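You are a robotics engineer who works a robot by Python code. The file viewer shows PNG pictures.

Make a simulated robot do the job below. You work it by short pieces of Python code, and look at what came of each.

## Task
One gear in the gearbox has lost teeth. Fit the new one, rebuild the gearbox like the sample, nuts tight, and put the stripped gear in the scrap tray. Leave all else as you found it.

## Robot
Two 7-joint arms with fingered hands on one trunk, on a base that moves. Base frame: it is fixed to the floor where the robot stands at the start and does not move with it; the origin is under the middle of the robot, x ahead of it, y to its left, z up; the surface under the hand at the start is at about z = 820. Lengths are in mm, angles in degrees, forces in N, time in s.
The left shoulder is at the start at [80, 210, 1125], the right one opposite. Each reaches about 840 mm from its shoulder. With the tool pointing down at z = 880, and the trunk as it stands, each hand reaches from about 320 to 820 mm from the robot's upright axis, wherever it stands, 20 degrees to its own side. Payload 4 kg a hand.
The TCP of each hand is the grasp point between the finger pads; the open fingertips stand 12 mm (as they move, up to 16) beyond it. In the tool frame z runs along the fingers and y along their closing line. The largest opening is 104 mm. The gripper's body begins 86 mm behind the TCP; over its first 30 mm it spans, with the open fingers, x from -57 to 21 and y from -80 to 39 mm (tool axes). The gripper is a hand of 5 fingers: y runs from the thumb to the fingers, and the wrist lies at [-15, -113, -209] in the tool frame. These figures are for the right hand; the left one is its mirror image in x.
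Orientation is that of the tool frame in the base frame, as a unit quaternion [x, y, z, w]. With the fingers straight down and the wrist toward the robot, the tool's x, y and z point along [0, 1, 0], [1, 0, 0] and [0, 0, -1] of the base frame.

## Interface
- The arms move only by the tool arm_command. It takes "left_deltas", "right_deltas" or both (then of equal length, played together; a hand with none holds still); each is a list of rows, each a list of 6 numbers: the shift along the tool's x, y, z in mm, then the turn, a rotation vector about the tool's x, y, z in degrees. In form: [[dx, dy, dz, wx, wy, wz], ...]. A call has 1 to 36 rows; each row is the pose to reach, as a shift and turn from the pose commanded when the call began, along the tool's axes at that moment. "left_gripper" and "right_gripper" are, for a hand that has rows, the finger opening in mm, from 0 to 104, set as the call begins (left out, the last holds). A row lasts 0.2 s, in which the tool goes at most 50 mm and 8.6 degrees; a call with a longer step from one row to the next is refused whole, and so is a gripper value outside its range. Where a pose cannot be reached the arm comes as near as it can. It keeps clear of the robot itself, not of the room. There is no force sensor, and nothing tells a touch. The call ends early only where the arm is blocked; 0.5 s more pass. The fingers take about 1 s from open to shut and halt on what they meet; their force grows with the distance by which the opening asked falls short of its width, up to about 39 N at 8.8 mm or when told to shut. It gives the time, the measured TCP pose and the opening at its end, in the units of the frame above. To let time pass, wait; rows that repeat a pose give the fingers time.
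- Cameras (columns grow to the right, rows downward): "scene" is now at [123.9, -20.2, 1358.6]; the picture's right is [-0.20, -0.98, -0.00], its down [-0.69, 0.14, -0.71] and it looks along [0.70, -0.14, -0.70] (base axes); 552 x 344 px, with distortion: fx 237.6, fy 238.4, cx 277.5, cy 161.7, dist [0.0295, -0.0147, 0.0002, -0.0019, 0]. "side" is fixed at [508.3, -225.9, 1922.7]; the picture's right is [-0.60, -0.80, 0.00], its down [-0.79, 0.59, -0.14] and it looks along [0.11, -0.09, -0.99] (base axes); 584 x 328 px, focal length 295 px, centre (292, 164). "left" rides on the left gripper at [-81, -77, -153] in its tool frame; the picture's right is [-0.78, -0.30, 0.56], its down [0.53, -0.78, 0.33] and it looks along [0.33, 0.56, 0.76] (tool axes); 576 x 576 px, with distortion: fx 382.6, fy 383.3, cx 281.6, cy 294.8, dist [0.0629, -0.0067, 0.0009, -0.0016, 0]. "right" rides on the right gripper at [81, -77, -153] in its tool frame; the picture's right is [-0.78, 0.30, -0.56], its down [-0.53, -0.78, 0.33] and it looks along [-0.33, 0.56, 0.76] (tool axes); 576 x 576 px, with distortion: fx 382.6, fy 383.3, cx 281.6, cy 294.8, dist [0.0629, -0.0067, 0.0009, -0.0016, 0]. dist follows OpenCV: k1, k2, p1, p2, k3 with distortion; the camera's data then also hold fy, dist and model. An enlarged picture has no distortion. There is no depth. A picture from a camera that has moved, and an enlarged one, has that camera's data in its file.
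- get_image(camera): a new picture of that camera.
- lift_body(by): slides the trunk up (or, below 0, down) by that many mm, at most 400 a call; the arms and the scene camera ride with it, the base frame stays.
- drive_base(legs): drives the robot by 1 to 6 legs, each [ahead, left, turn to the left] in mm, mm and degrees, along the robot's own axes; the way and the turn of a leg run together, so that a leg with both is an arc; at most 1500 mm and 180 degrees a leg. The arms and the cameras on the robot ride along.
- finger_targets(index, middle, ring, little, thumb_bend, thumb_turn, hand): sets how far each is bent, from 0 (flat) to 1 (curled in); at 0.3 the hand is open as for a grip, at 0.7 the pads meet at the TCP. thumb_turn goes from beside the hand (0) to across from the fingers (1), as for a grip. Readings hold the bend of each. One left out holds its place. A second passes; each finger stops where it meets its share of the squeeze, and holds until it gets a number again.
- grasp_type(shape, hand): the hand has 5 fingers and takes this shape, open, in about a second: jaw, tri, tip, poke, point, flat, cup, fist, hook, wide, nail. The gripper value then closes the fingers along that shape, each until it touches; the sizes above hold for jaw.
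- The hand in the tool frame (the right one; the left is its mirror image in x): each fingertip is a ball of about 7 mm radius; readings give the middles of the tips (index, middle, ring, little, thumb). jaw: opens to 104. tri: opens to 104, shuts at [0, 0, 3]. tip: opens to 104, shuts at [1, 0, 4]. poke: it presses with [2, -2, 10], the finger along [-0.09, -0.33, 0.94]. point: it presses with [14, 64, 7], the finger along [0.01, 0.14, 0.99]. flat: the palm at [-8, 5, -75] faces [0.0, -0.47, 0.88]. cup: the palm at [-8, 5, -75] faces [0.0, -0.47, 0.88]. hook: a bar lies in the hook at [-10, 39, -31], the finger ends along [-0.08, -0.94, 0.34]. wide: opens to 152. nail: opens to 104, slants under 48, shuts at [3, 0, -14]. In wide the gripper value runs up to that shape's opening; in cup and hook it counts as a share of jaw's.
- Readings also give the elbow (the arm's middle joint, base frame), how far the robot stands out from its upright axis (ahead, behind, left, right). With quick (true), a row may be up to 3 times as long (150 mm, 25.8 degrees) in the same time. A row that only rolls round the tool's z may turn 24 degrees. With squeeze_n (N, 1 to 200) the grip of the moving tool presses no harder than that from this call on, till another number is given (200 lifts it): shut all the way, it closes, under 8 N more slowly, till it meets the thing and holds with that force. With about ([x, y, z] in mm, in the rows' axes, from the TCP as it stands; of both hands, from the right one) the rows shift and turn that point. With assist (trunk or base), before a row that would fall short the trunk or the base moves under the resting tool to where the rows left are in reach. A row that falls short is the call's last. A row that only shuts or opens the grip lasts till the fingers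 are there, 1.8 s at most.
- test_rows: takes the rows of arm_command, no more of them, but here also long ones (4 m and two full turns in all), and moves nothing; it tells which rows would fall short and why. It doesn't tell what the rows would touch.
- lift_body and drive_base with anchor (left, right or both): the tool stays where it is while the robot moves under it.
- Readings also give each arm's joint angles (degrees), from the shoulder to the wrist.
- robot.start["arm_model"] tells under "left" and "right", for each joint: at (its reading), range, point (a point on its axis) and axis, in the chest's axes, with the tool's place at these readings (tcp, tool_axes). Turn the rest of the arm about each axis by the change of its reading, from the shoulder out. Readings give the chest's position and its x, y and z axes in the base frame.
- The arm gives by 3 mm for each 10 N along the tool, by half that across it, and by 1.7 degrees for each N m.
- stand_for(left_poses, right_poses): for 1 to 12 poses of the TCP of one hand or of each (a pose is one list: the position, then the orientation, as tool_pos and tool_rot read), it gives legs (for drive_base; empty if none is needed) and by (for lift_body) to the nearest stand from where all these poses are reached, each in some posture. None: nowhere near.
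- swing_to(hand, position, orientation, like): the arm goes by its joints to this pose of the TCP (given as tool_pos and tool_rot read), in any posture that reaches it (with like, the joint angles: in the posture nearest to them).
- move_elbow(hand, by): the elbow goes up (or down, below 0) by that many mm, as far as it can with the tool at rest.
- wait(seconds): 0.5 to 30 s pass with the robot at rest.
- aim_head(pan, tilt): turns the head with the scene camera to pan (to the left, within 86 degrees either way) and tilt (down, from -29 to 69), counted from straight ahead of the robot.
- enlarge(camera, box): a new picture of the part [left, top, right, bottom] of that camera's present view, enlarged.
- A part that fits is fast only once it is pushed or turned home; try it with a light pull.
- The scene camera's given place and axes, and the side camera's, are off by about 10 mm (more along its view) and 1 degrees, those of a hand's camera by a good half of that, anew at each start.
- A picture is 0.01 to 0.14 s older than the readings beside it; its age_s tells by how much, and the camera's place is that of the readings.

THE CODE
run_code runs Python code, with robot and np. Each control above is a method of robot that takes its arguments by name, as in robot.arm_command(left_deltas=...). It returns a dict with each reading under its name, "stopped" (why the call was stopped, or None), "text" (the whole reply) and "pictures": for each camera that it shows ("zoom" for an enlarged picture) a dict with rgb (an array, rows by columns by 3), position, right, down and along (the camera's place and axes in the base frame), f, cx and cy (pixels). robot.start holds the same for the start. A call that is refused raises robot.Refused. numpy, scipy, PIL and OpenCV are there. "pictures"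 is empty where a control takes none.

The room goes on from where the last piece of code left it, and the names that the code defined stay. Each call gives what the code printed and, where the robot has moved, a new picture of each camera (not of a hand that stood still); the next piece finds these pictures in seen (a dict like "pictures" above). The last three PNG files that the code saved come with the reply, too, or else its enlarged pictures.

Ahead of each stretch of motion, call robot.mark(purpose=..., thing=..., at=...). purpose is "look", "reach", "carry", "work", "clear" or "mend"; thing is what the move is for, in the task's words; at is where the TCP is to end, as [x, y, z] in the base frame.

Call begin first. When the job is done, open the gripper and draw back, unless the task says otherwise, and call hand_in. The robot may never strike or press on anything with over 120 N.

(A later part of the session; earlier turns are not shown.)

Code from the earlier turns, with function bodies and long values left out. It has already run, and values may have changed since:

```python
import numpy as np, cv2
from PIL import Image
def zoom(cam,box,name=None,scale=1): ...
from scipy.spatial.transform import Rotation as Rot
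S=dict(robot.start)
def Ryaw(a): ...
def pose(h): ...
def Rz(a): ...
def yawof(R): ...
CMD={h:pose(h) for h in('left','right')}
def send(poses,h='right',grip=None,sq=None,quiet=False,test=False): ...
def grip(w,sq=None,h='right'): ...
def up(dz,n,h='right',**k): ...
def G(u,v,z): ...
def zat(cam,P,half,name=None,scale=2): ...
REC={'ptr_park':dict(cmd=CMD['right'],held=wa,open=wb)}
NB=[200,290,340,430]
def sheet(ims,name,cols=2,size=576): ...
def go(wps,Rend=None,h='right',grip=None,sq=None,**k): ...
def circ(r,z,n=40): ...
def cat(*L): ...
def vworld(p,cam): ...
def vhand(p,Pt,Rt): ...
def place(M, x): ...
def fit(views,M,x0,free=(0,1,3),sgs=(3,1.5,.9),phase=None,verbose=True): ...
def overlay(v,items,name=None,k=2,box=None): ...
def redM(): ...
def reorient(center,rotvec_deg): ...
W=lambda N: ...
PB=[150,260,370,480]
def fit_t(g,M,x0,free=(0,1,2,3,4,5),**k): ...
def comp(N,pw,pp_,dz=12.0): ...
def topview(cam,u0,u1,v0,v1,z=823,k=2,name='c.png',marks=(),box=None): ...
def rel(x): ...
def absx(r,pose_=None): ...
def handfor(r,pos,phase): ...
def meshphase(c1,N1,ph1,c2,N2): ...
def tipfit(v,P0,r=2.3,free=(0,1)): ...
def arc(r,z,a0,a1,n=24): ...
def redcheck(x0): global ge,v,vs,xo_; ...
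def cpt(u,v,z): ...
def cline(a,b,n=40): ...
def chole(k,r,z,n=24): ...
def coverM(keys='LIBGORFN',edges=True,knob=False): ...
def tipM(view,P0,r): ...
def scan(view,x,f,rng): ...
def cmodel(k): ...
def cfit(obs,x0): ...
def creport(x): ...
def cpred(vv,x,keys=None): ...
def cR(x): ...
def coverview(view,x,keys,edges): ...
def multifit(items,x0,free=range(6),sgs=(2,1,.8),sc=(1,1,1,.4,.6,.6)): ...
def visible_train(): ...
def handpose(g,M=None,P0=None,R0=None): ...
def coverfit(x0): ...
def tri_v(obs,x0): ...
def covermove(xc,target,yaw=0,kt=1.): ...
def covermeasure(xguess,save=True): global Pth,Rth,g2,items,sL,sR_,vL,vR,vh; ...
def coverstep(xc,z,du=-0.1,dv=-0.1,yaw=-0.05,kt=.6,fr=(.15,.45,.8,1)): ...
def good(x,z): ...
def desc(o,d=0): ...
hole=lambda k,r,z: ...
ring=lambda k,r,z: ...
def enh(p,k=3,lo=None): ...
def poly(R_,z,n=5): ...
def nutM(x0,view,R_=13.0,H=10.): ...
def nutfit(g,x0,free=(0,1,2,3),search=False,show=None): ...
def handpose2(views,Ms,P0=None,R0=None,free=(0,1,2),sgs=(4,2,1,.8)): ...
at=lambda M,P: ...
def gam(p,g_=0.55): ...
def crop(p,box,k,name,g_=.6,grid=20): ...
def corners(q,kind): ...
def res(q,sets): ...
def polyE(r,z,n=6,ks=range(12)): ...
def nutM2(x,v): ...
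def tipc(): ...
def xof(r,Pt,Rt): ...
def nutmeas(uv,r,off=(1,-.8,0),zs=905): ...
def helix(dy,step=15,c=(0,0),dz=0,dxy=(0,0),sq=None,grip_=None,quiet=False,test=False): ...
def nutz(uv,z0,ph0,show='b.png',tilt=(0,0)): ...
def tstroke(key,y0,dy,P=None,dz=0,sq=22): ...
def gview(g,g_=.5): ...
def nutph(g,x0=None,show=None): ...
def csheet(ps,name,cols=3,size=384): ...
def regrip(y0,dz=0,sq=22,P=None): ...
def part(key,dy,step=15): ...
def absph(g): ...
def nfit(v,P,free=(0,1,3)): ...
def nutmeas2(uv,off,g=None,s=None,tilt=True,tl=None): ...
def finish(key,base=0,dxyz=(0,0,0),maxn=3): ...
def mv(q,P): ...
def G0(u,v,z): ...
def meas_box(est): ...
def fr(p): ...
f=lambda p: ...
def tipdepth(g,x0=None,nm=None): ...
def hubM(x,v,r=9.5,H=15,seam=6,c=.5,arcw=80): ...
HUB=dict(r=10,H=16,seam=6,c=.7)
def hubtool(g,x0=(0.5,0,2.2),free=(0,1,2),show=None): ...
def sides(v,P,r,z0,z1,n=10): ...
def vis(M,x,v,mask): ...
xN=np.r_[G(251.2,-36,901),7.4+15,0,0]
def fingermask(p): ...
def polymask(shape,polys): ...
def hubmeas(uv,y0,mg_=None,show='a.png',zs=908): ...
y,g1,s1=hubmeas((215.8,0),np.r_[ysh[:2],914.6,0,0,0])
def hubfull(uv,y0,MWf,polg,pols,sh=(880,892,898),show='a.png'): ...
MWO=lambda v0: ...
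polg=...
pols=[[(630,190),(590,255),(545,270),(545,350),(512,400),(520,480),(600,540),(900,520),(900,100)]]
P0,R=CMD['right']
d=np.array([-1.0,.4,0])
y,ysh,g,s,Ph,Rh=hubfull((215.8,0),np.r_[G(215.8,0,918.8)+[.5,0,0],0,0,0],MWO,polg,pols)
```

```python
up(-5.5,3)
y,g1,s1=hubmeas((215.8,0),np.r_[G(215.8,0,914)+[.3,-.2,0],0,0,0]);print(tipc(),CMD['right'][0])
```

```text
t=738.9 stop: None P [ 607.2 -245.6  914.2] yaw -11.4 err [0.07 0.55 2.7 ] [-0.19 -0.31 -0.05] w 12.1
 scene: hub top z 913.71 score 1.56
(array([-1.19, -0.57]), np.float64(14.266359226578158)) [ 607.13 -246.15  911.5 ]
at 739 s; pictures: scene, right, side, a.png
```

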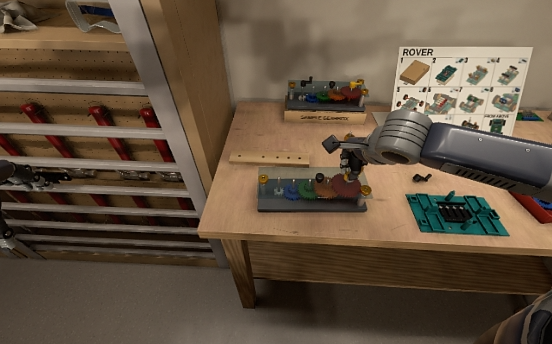

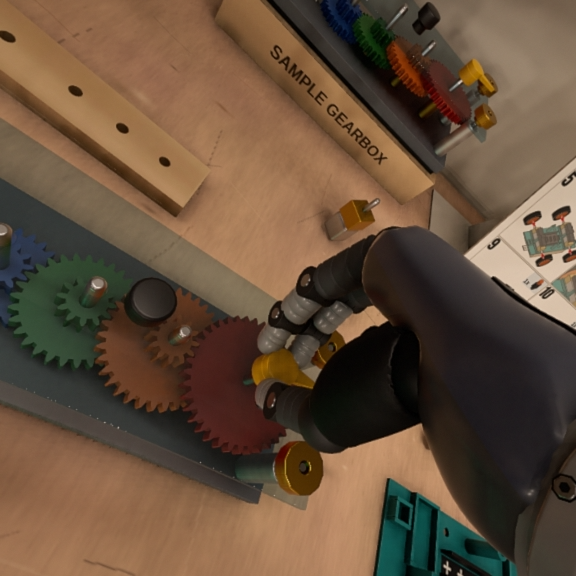

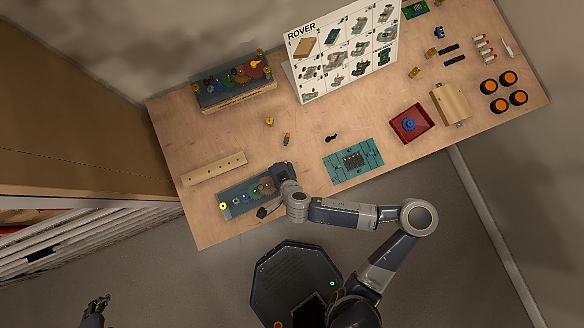

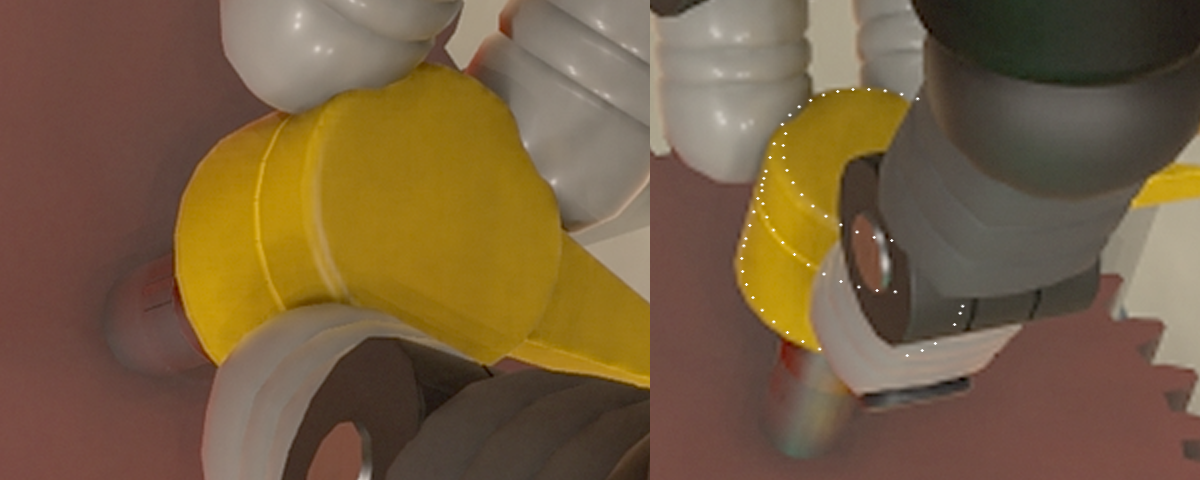

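```python
robot.mark(purpose='work',thing='pointer',at=[float(a) for a in CMD['right'][0]+[0,0,-4]])
up(-7.5,3)
y,g1,s1=hubmeas((215.8,0),np.r_[G(215.8,0,908.5)+[.3,-.2,0],0,0,0]);print(tipc(),CMD['right'][0]);hubtool(g1,x0=(-.5,-1.3,1.2));
# the sample's and the original heights for comparison
v=vhand(gview(REC['crank_grip']['open']),REC['crank_grip']['cmd'][0]+[0,-.8,0],REC['crank_grip']['cmd'][1])
x=np.r_[G0(39.8,0,909),0,0,0];yy=fit([v],hubM(x,v,**HUB),x,free=(0,1,2),sgs=(4,2,1),verbose=False);print('crank at first',yy[:3]-G0(39.8,0,0))
yy=fit([v],hubM(x,v,**HUB),x,free=(2,),sgs=(4,2,1),verbose=False);print('crank at first',yy[:3]-G0(39.8,0,0))
```

```text
t=740.0 stop: None P [ 608.2 -247.8  907.4] yaw -11.4 err [ 1.07 -1.65  3.4 ] [-0.12 -0.4  -0.05] w 12.4
 scene: hub top z 909.24 score 1.67
(array([-1.17, -0.58]), np.float64(14.261601651868302)) [ 607.13 -246.15  904.  ]
 hub in tool [-0.8 -0.1 -2.4] tilt [0. 0.] score 1.29
crank at first [  2.14  -2.9  907.67]
crank at first [  0.     0.   912.66]
at 740 s; pictures: scene, right, side, a.png
```

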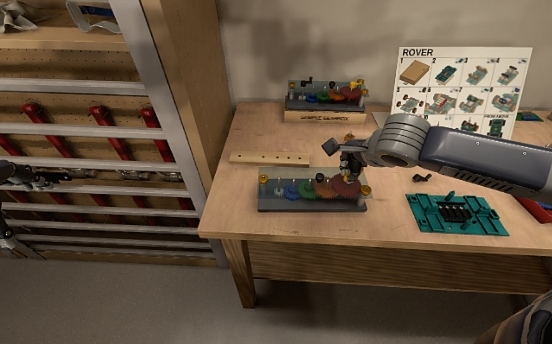

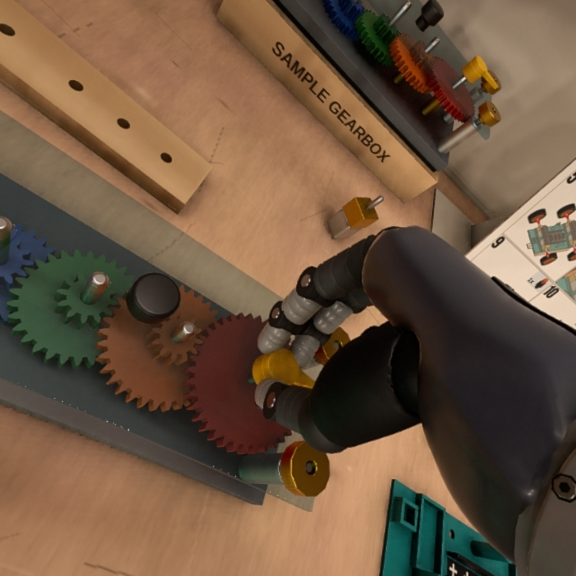

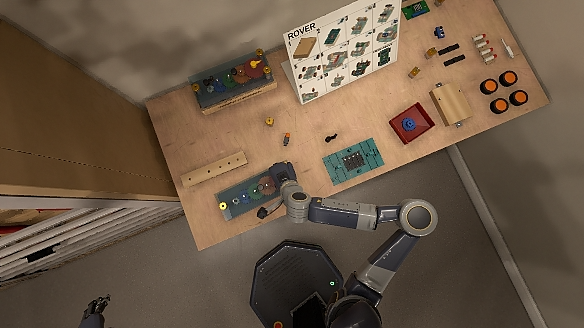

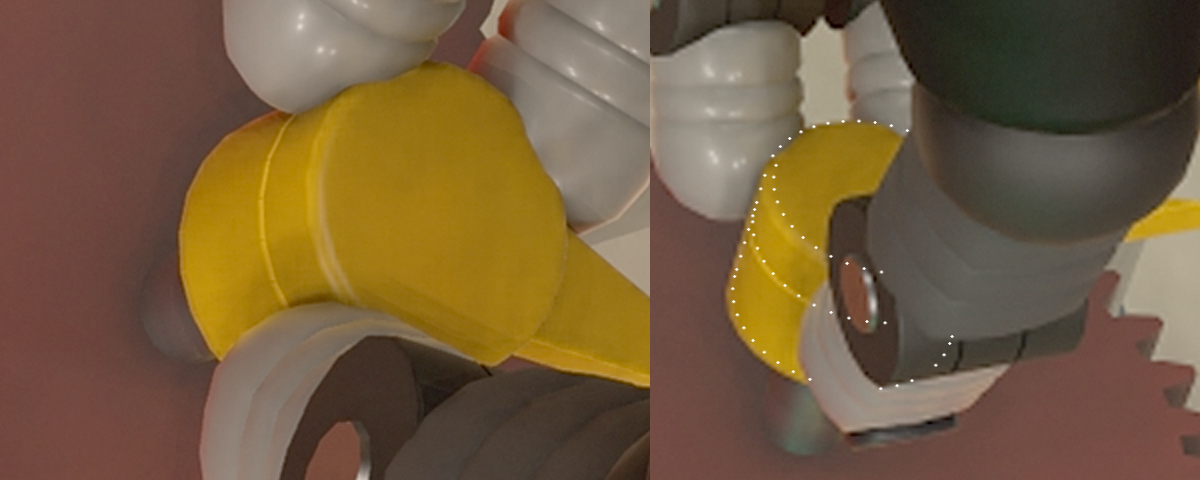

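```python
up(-3,2)
y,g2,s2=hubmeas((215.8,0),np.r_[G(215.8,0,908.5)+[.3,-.2,0],0,0,0]);print(tipc(),CMD['right'][0]);hubtool(g2,x0=(-.5,-1.3,1.2));
```

```text
t=740.7 stop: None P [ 608.2 -247.8  906.9] yaw -11.3 err [ 1.07 -1.65  5.9 ] [ 0.02 -0.57  0.12] w 11.4
 scene: hub top z 908.94 score 1.58
(array([-1.58, -0.73]), np.float64(14.149987021540182)) [ 607.13 -246.15  901.  ]
 hub in tool [-1.   0.3 -1.7] tilt [0. 0.] score 1.31
at 741 s; pictures: scene, side, a.png
```

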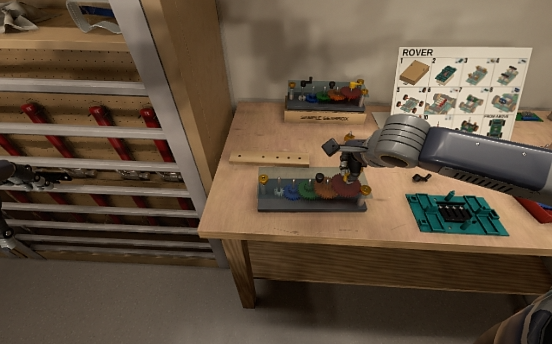

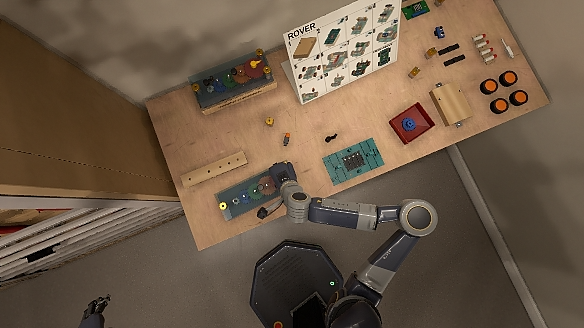

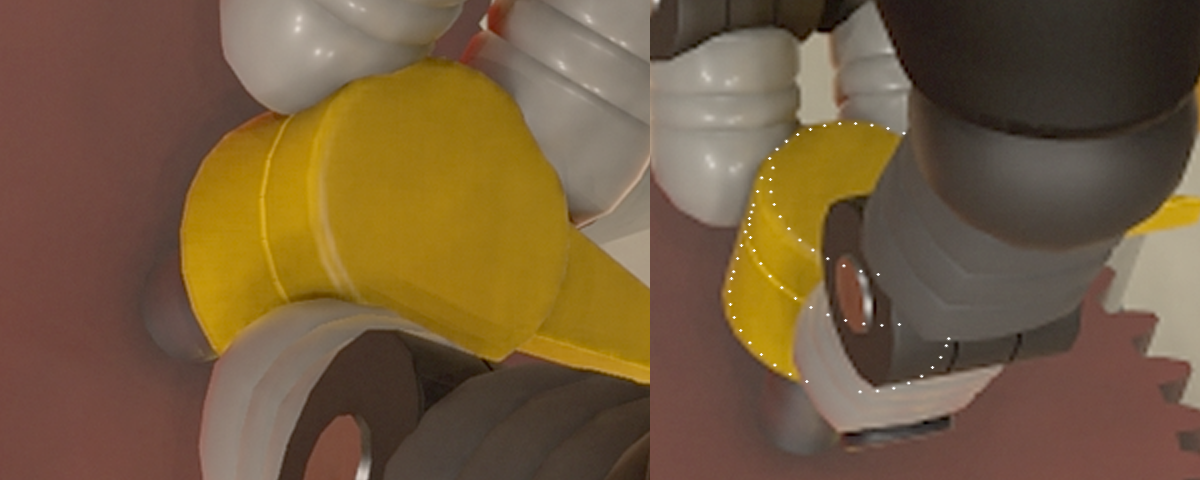

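```python
s=zat('scene',G0(455,88,835),20,'a.png',2);d=zat('side',G0(455,88,835),14,'b.png',2)
Image.fromarray(cv2.resize(gam(REC['crank_v']['h'],.55),None,fx=2,fy=2,interpolation=cv2.INTER_CUBIC)).save('c.png');print(yawof(REC['crank_v']['cmd'][1]))
```

```text
-24.449999999999985
at 741 s; pictures: a.png, b.png, c.png
```

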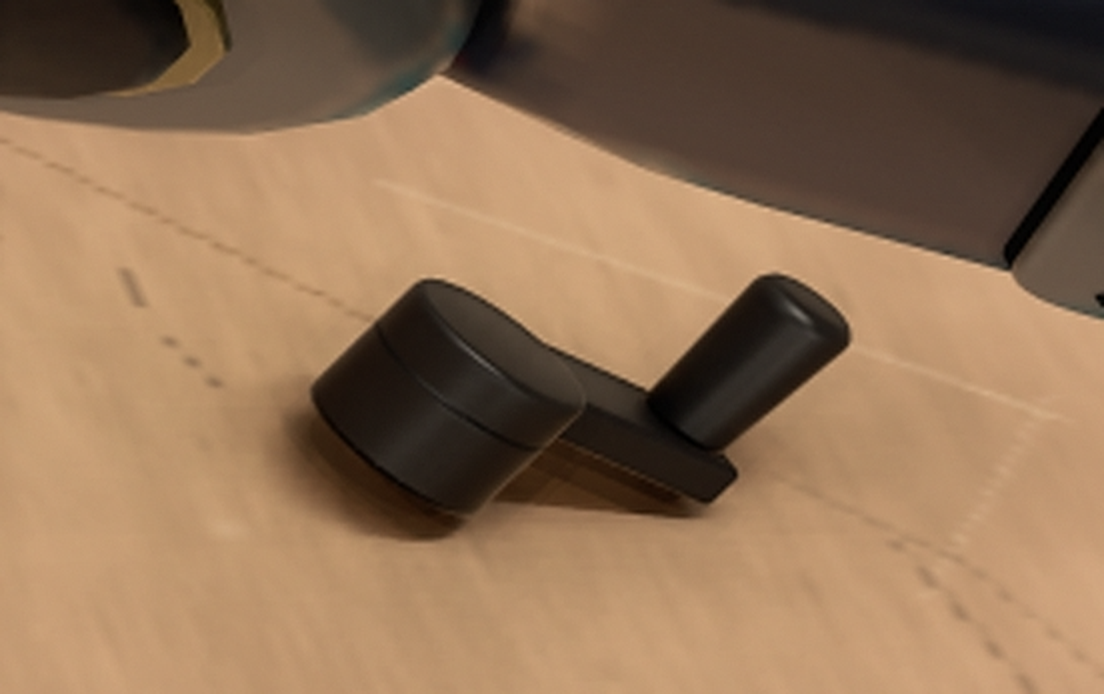

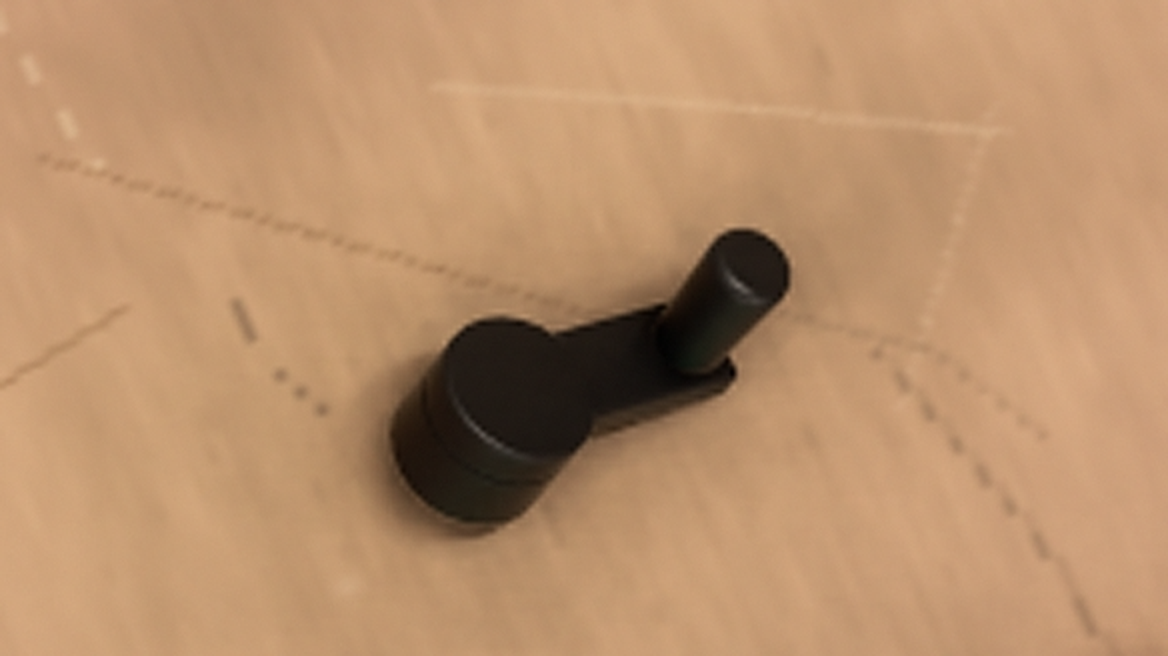

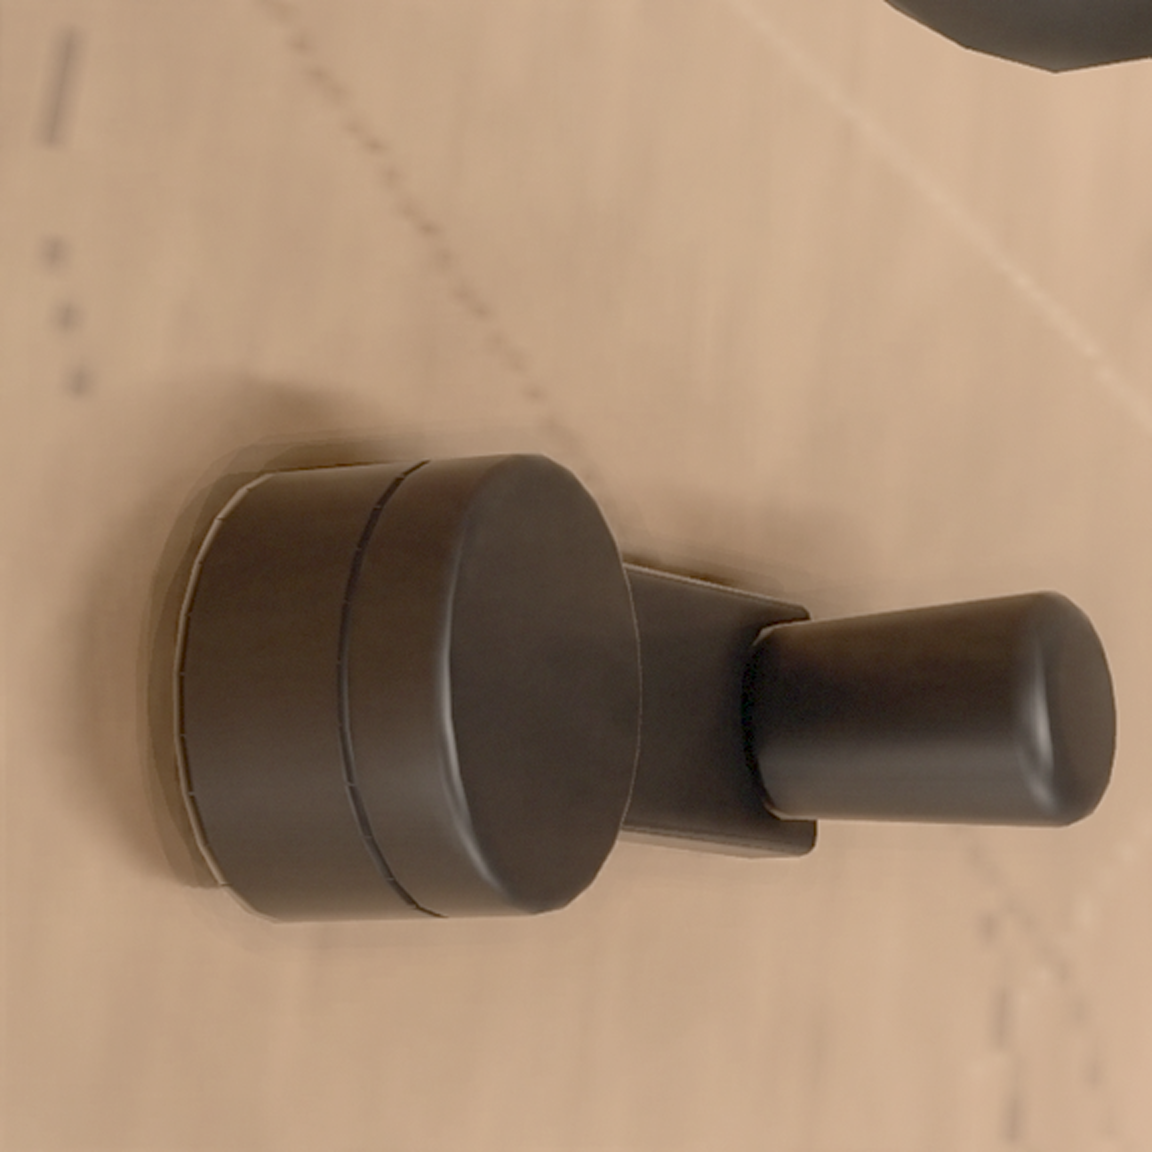

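```python
vs=vworld(gview(s,.6),'scene');vd=vworld(gview(d,.6),'side');cv=REC['crank_v'];vh=vhand(gview(cv['h'],.6),cv['cmd'][0]+[0,-.8,0],cv['cmd'][1])
top=tri_v([(vs,(503,346)),(vd,(518,388)),(vh,(545,684))],G0(450,88,838));ht=tri_v([(vs,(808,309)),(vd,(752,268)),(vh,(1077,708))],G0(480,88,845));print(top,ht)
def crankM(x,v,L=26,rh=5,Hh=20,hub=True):
    Rp=Rot.from_rotvec(np.radians([x[4],x[5],0])).as_matrix()@Rz(x[3]);C=Rp.T@(v.P-x[:3])-[L,0,0];a=np.degrees(np.arctan2(C[1],C[0]))
    Ls=[arc(rh-.3,Hh-.3,a+90,a+270,12),arc(rh,.3,a-70,a+70,8)]
    for sg in(-1,1):
        b=np.radians(a+sg*89);z=np.linspace(6,Hh-2,10);Ls.append((np.c_[np.full(10,rh*np.cos(b)),np.full(10,rh*np.sin(b)),z],np.tile([0,0,1.],(10,1))))
    h=cat(*Ls);h=(h[0]+[L,0,0],h[1])
    return cat(hubM(x,v,**HUB),h) if hub else h
dv=ht[0]-top[0];hd=np.degrees(np.arctan2(dv[1],dv[0]));print(hd,np.linalg.norm(dv),dv)
ax=np.array([-np.sin(np.radians(hd)),np.cos(np.radians(hd))])*25
x=np.r_[top[0],hd,ax]
for it in range(2):
    x,sc_=multifit([(v,hubM(x,v,**HUB),1) for v in(vs,vd,vh)],x,free=(0,1,2,4,5),sgs=(5,3,1.5),sc=(1,1,1,2,2,2));print(x,sc_)
Rp=Rot.from_rotvec(np.radians([x[4],x[5],0])).as_matrix()@Rz(x[3]);loc=Rp.T@(ht[0]-x[:3]);print('handle top local',loc)
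Lh,Hh=np.hypot(*loc[:2]),loc[2];x[3]+=np.degrees(np.arctan2(loc[1],loc[0]))
x,sc_=multifit([(v,crankM(x,v,Lh,5,Hh),1) for v in(vs,vd,vh)],x,sgs=(3,1.5),sc=(1,1,1,2,2,2));print(x,sc_,np.hypot(*x[4:]));xC=x
sheet([overlay(v,[place(crankM(x,v,Lh,5,Hh),x)[0]]) for v in(vs,vd,vh)],'a.png',2,700)
```

```text
(array([ 622.62, -486.89,  840.01]), np.float64(6.144529362033381)) (array([ 617.66, -516.51,  844.99]), np.float64(7.364826882708485))
-99.49556066440992 30.441889166144094 [ -4.95 -29.62   4.98]
[ 622.86 -487.28  839.89  -99.5    25.32    3.77] 5.046072635311823
[ 622.81 -487.27  839.97  -99.5    25.07    4.  ] 4.959231225036412
handle top local [25.07 -1.8  16.57]
[ 622.81 -487.25  840.01 -103.22   25.      3.98] 5.523724676335673 25.311984004113082
at 741 s; pictures: a.png
```

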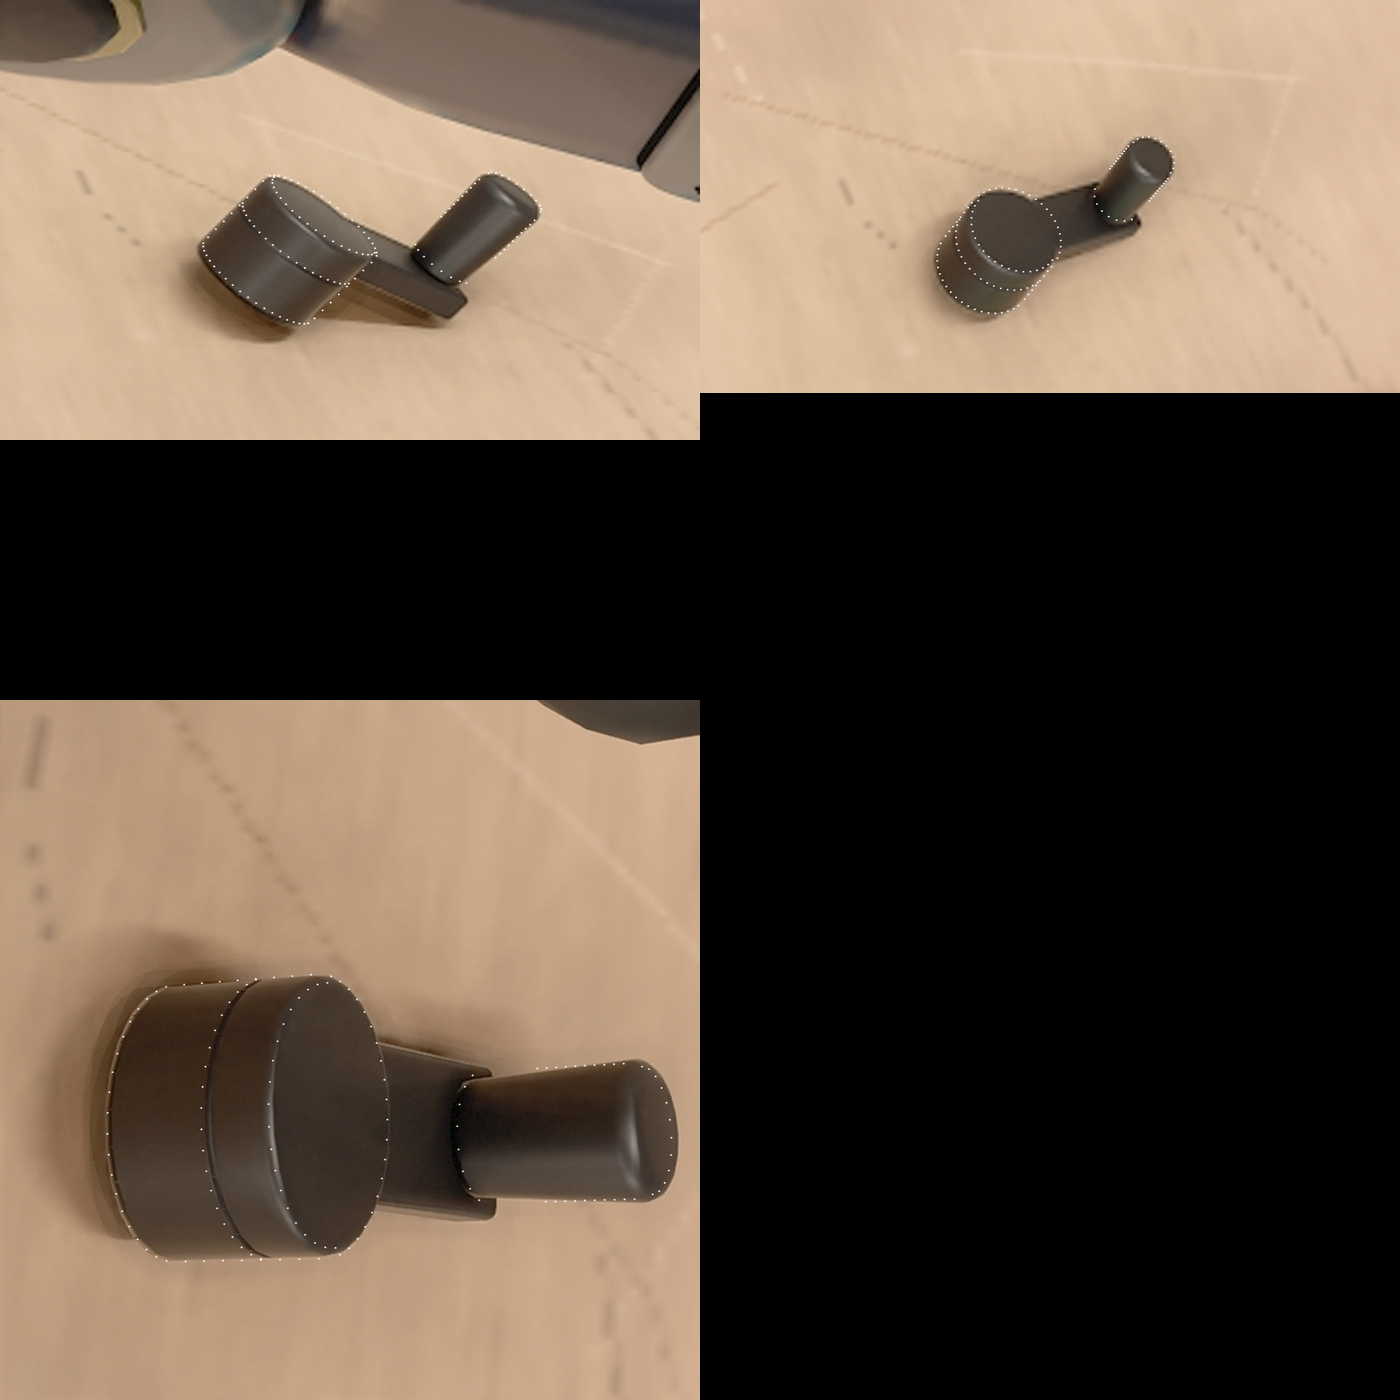

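```python
Rt=Rot.from_rotvec(np.radians([xC[4],xC[5],0])).as_matrix();RC=Rt@Ryaw(xC[3]+102);axC=Rt[:,2]
TC=xC[:3]-RC@np.array([-.3,0,-2.0]);print(TC,axC)
P,R=CMD['right']
robot.mark(purpose='clear',thing='pointer',at=[float(a) for a in P+[0,0,30]])
send([(P+[0,0,5.5],R)],grip=34,sq=18,quiet=True)
robot.mark(purpose='reach',thing='crank',at=[float(a) for a in TC])
A=TC+axC*24+[.6,0,0]
go([P+[0,0,42],TC+axC*100,A],RC,rs=(.12,.75),vmax=36,rnd=22)
print(S['right_joint angles'],S['right_elbow'])
g=zoom('right',PB);vg=vhand(gview(g,.6),*CMD['right'])
y=fit([vg],hubM(xC,vg,**HUB),xC,free=(0,1),sgs=(6,3,1.2));print('seen - known',y[:3]-xC[:3]);overlay(vg,[place(crankM(y,vg,Lh,5,Hh),y)[0]],'a.png')
s=zat('scene',G(215.8,0,900),30,'b.png',2)
```

```text
[ 622.68 -486.14  838.32] [ 0.07 -0.42  0.9 ]
t=744.7 stop: None P [ 626.1 -497.3  860.2] yaw -0.1 err [ 1.2  -1.03  0.18] [ 0.14 -0.11  0.11] w 34.4
[74.6, 76.8, -78.0, 46.1, 108.7, -71.4, -26.7] [252.8, -466.2, 1050.2]
fit G [449.51  61.26 840.01] phase -103.22 tilt [25.    3.98] score 1.771
seen - known [-0.06 -0.93  0.  ]
at 745 s; pictures: scene, right, side, a.png, b.png
```

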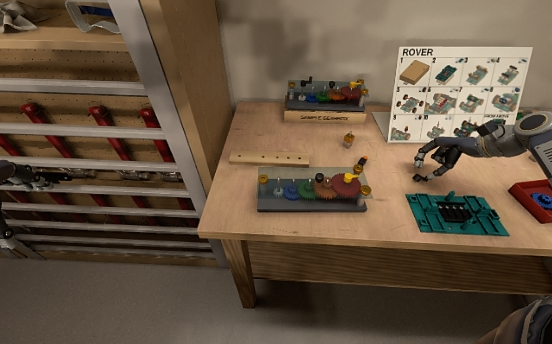

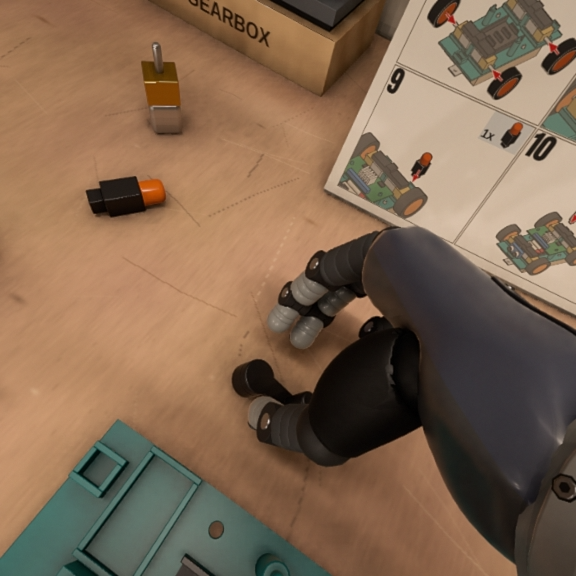

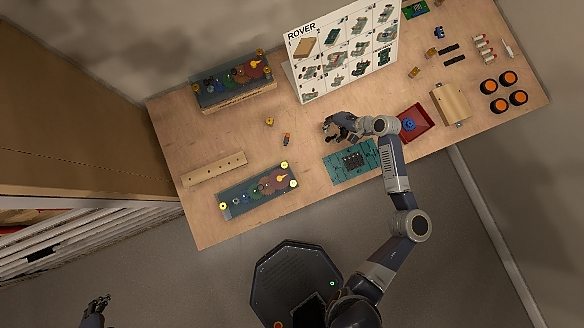

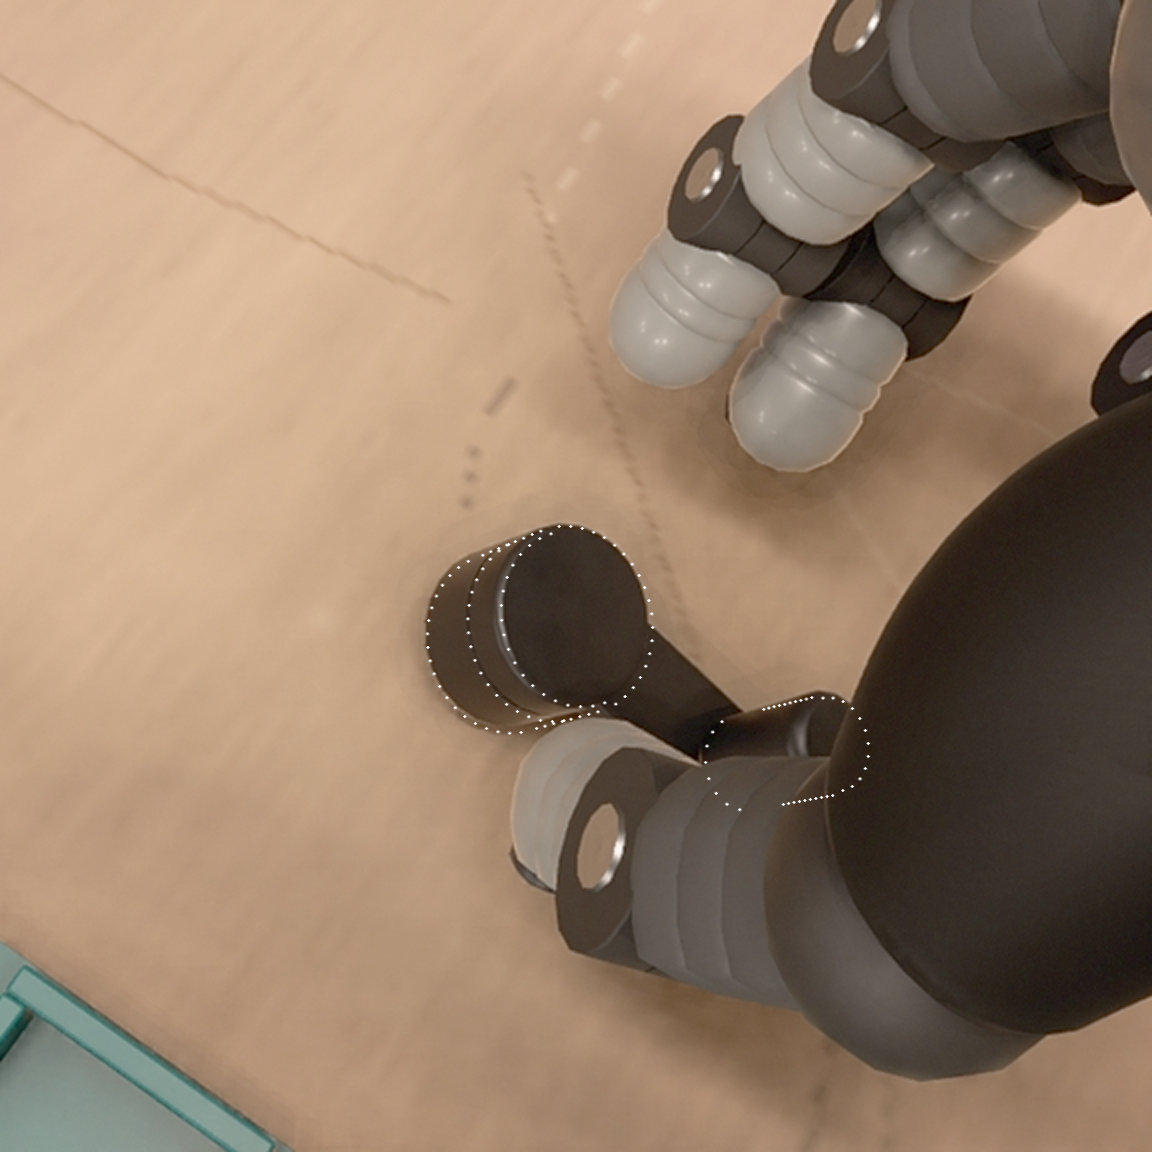

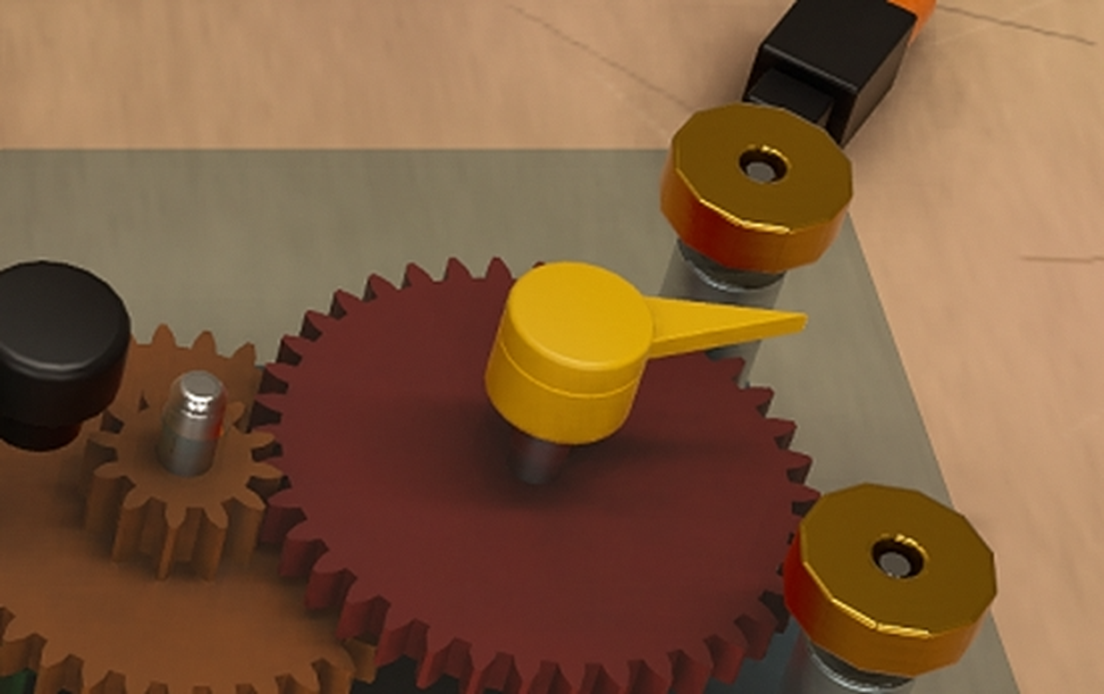

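```python
sI=zat('scene',G(39.8,0,900),20);vI=vworld(gview(sI,.7),'scene');x1=np.r_[G(39.8,0,0),0,0,0]
yI=fit([vI],cat(arc(2.4,903,0,345,24),sides(vI,x1[:3],4,880,899)),x1,free=(0,1),sgs=(2,1.2));overlay(vI,[place(cat(arc(2.4,903,0,345,24),sides(vI,x1[:3],4,880,899)),yI)[0]],'c.png',box=(350,150,750,600))
go([TC+[0,-.7,0]],RC,vmax=12)
e=zoom('right',NB);y=hubtool(e,x0=(0,0,2),show='a.png')
if np.abs(y[:2]).max()<3:
    grip(0,18);f_=zoom('right',NB,'b.png',2);print(tipc());hubtool(f_,x0=(0,0,2))
```

```text
fit G [39.97  0.43  0.  ] phase 0.00 tilt [0. 0.] score 1.458
t=745.8 stop: None P [ 626.3 -487.4  839.8] yaw -0.3 err [ 3.62 -0.56  1.48] [ 0.13 -0.07 -0.05] w 34.4
 hub in tool [-0.9  0.5  0.6] tilt [0. 0.] score 1.88
t=747.1 stop: None P [ 626.3 -487.4  840.2] yaw -0.3 err [ 3.62 -0.56  1.88] [ 0.13 -0.07 -0.05] w 12.4
 tips [9.2, 11.3, 4.3] [-8.6, 15.0, 4.5] [0.0, -16.6, 4.3]
(array([-2.5 , -0.31]), np.float64(16.480856260758763))
 hub in tool [-1.7  1.6  1.8] tilt [0. 0.] score 1.53
at 747 s; pictures: scene, right, side, c.png, a.png, b.png
```

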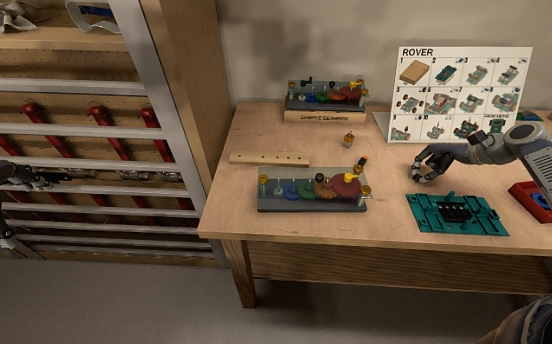

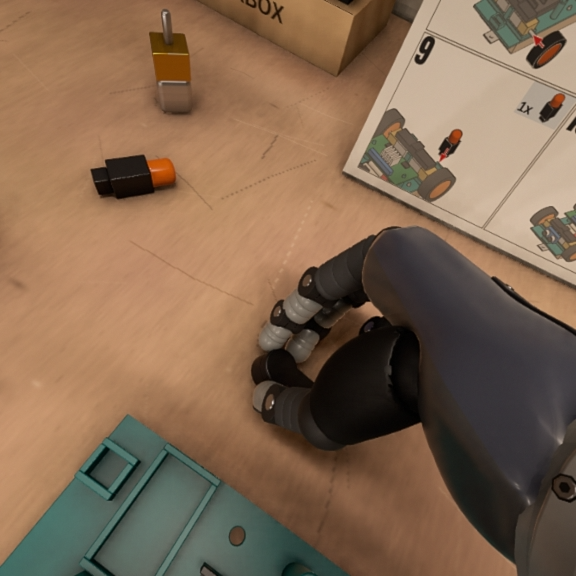

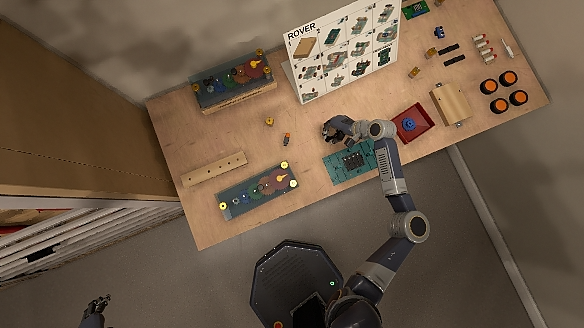

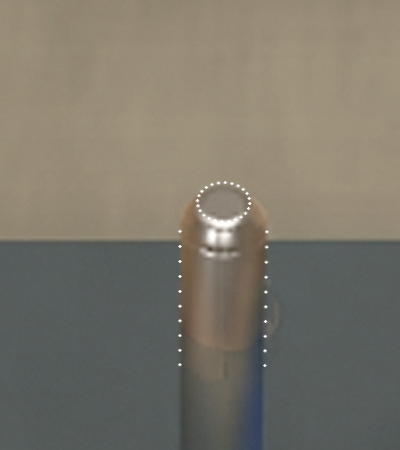

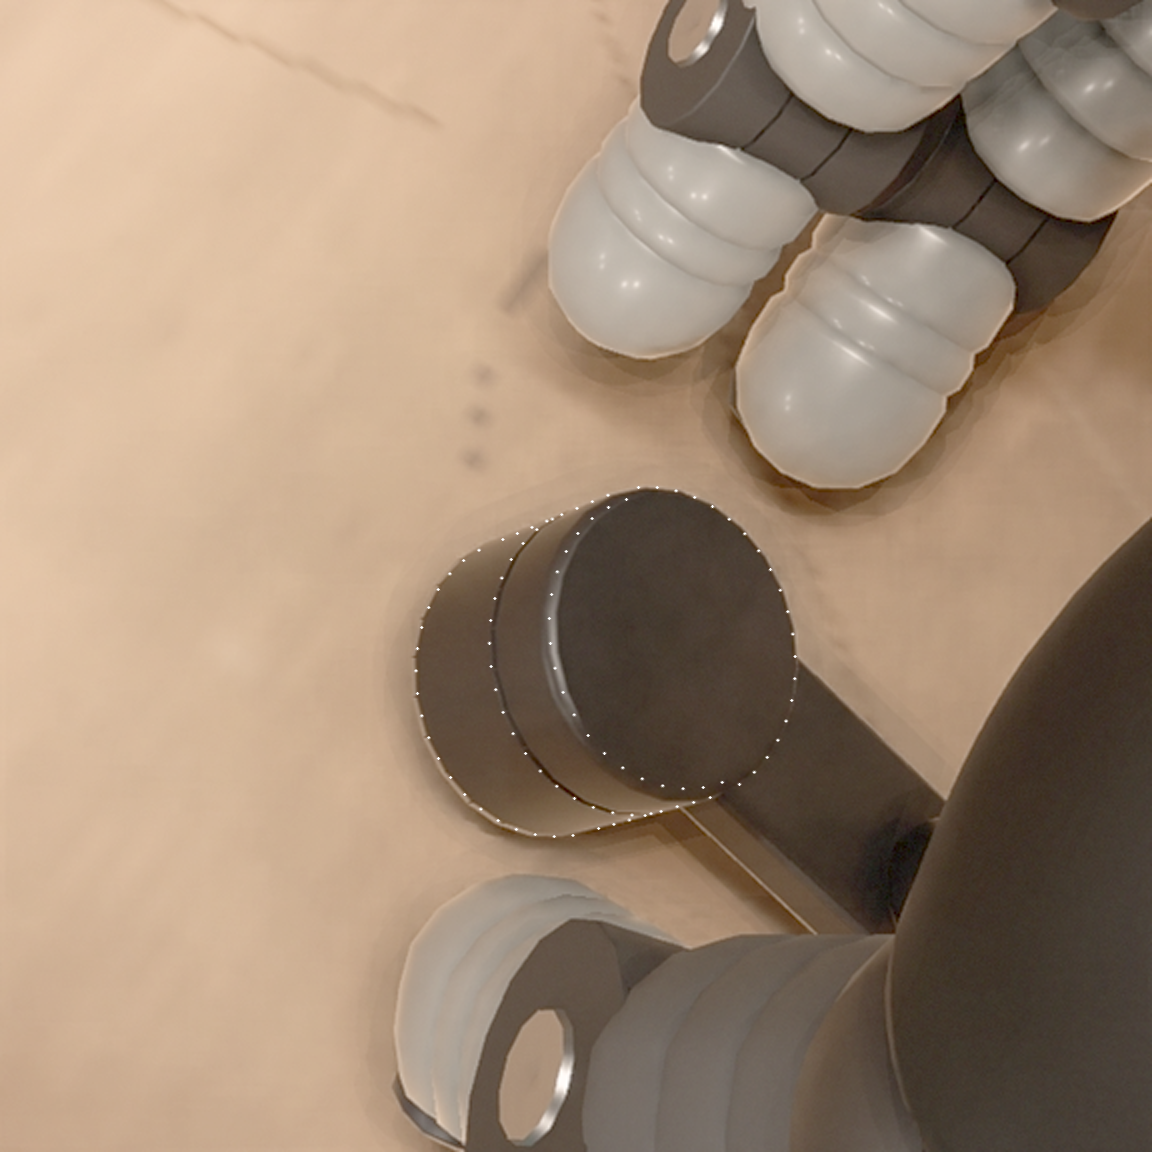

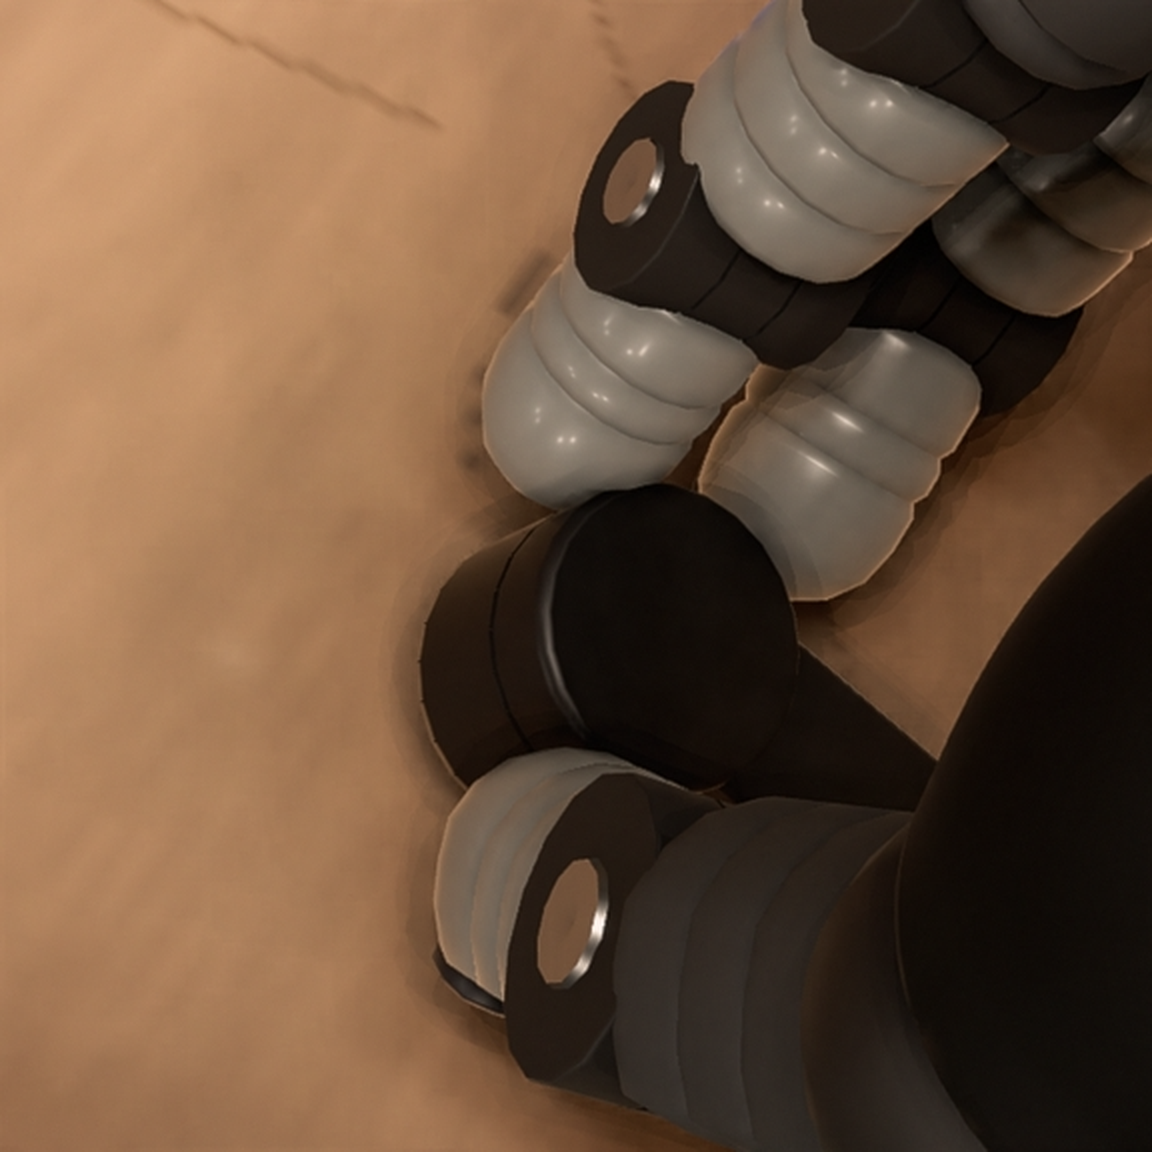

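```python
SI=yI[:3].copy();T=SI-Ryaw(14)@np.r_[-1.3,.6,0]+[0,0,923]
robot.mark(purpose='carry',thing='crank',at=[float(a) for a in T+[0,0,-14]])
P=CMD['right'][0]
go([P+[0,0,115],[T[0],T[1],953],T],14,rs=(.08,.7),vmax=40,rnd=25)
print(S['right_joint angles'],S['right_elbow'],tipc())
g=zoom('right',NB,'a.png',2);s=zat('scene',G(39.8,0,908),20,'b.png',2);w=zoom('right',[30,150,456,576],'c.png',2)
```

```text
t=750.9 stop: None P [641.1 -73.4 923.2] yaw 14.1 err [1.8  0.01 0.2 ] [ 0.04 -0.32  0.06] w 11.8
[40.8, 97.0, -93.9, 103.5, 64.8, -61.4, 57.6] [408.6, -389.5, 1162.0] (array([-1.77,  1.31]), np.float64(14.194559778911373))
at 751 s; pictures: scene, right, side, a.png, b.png, c.png
```

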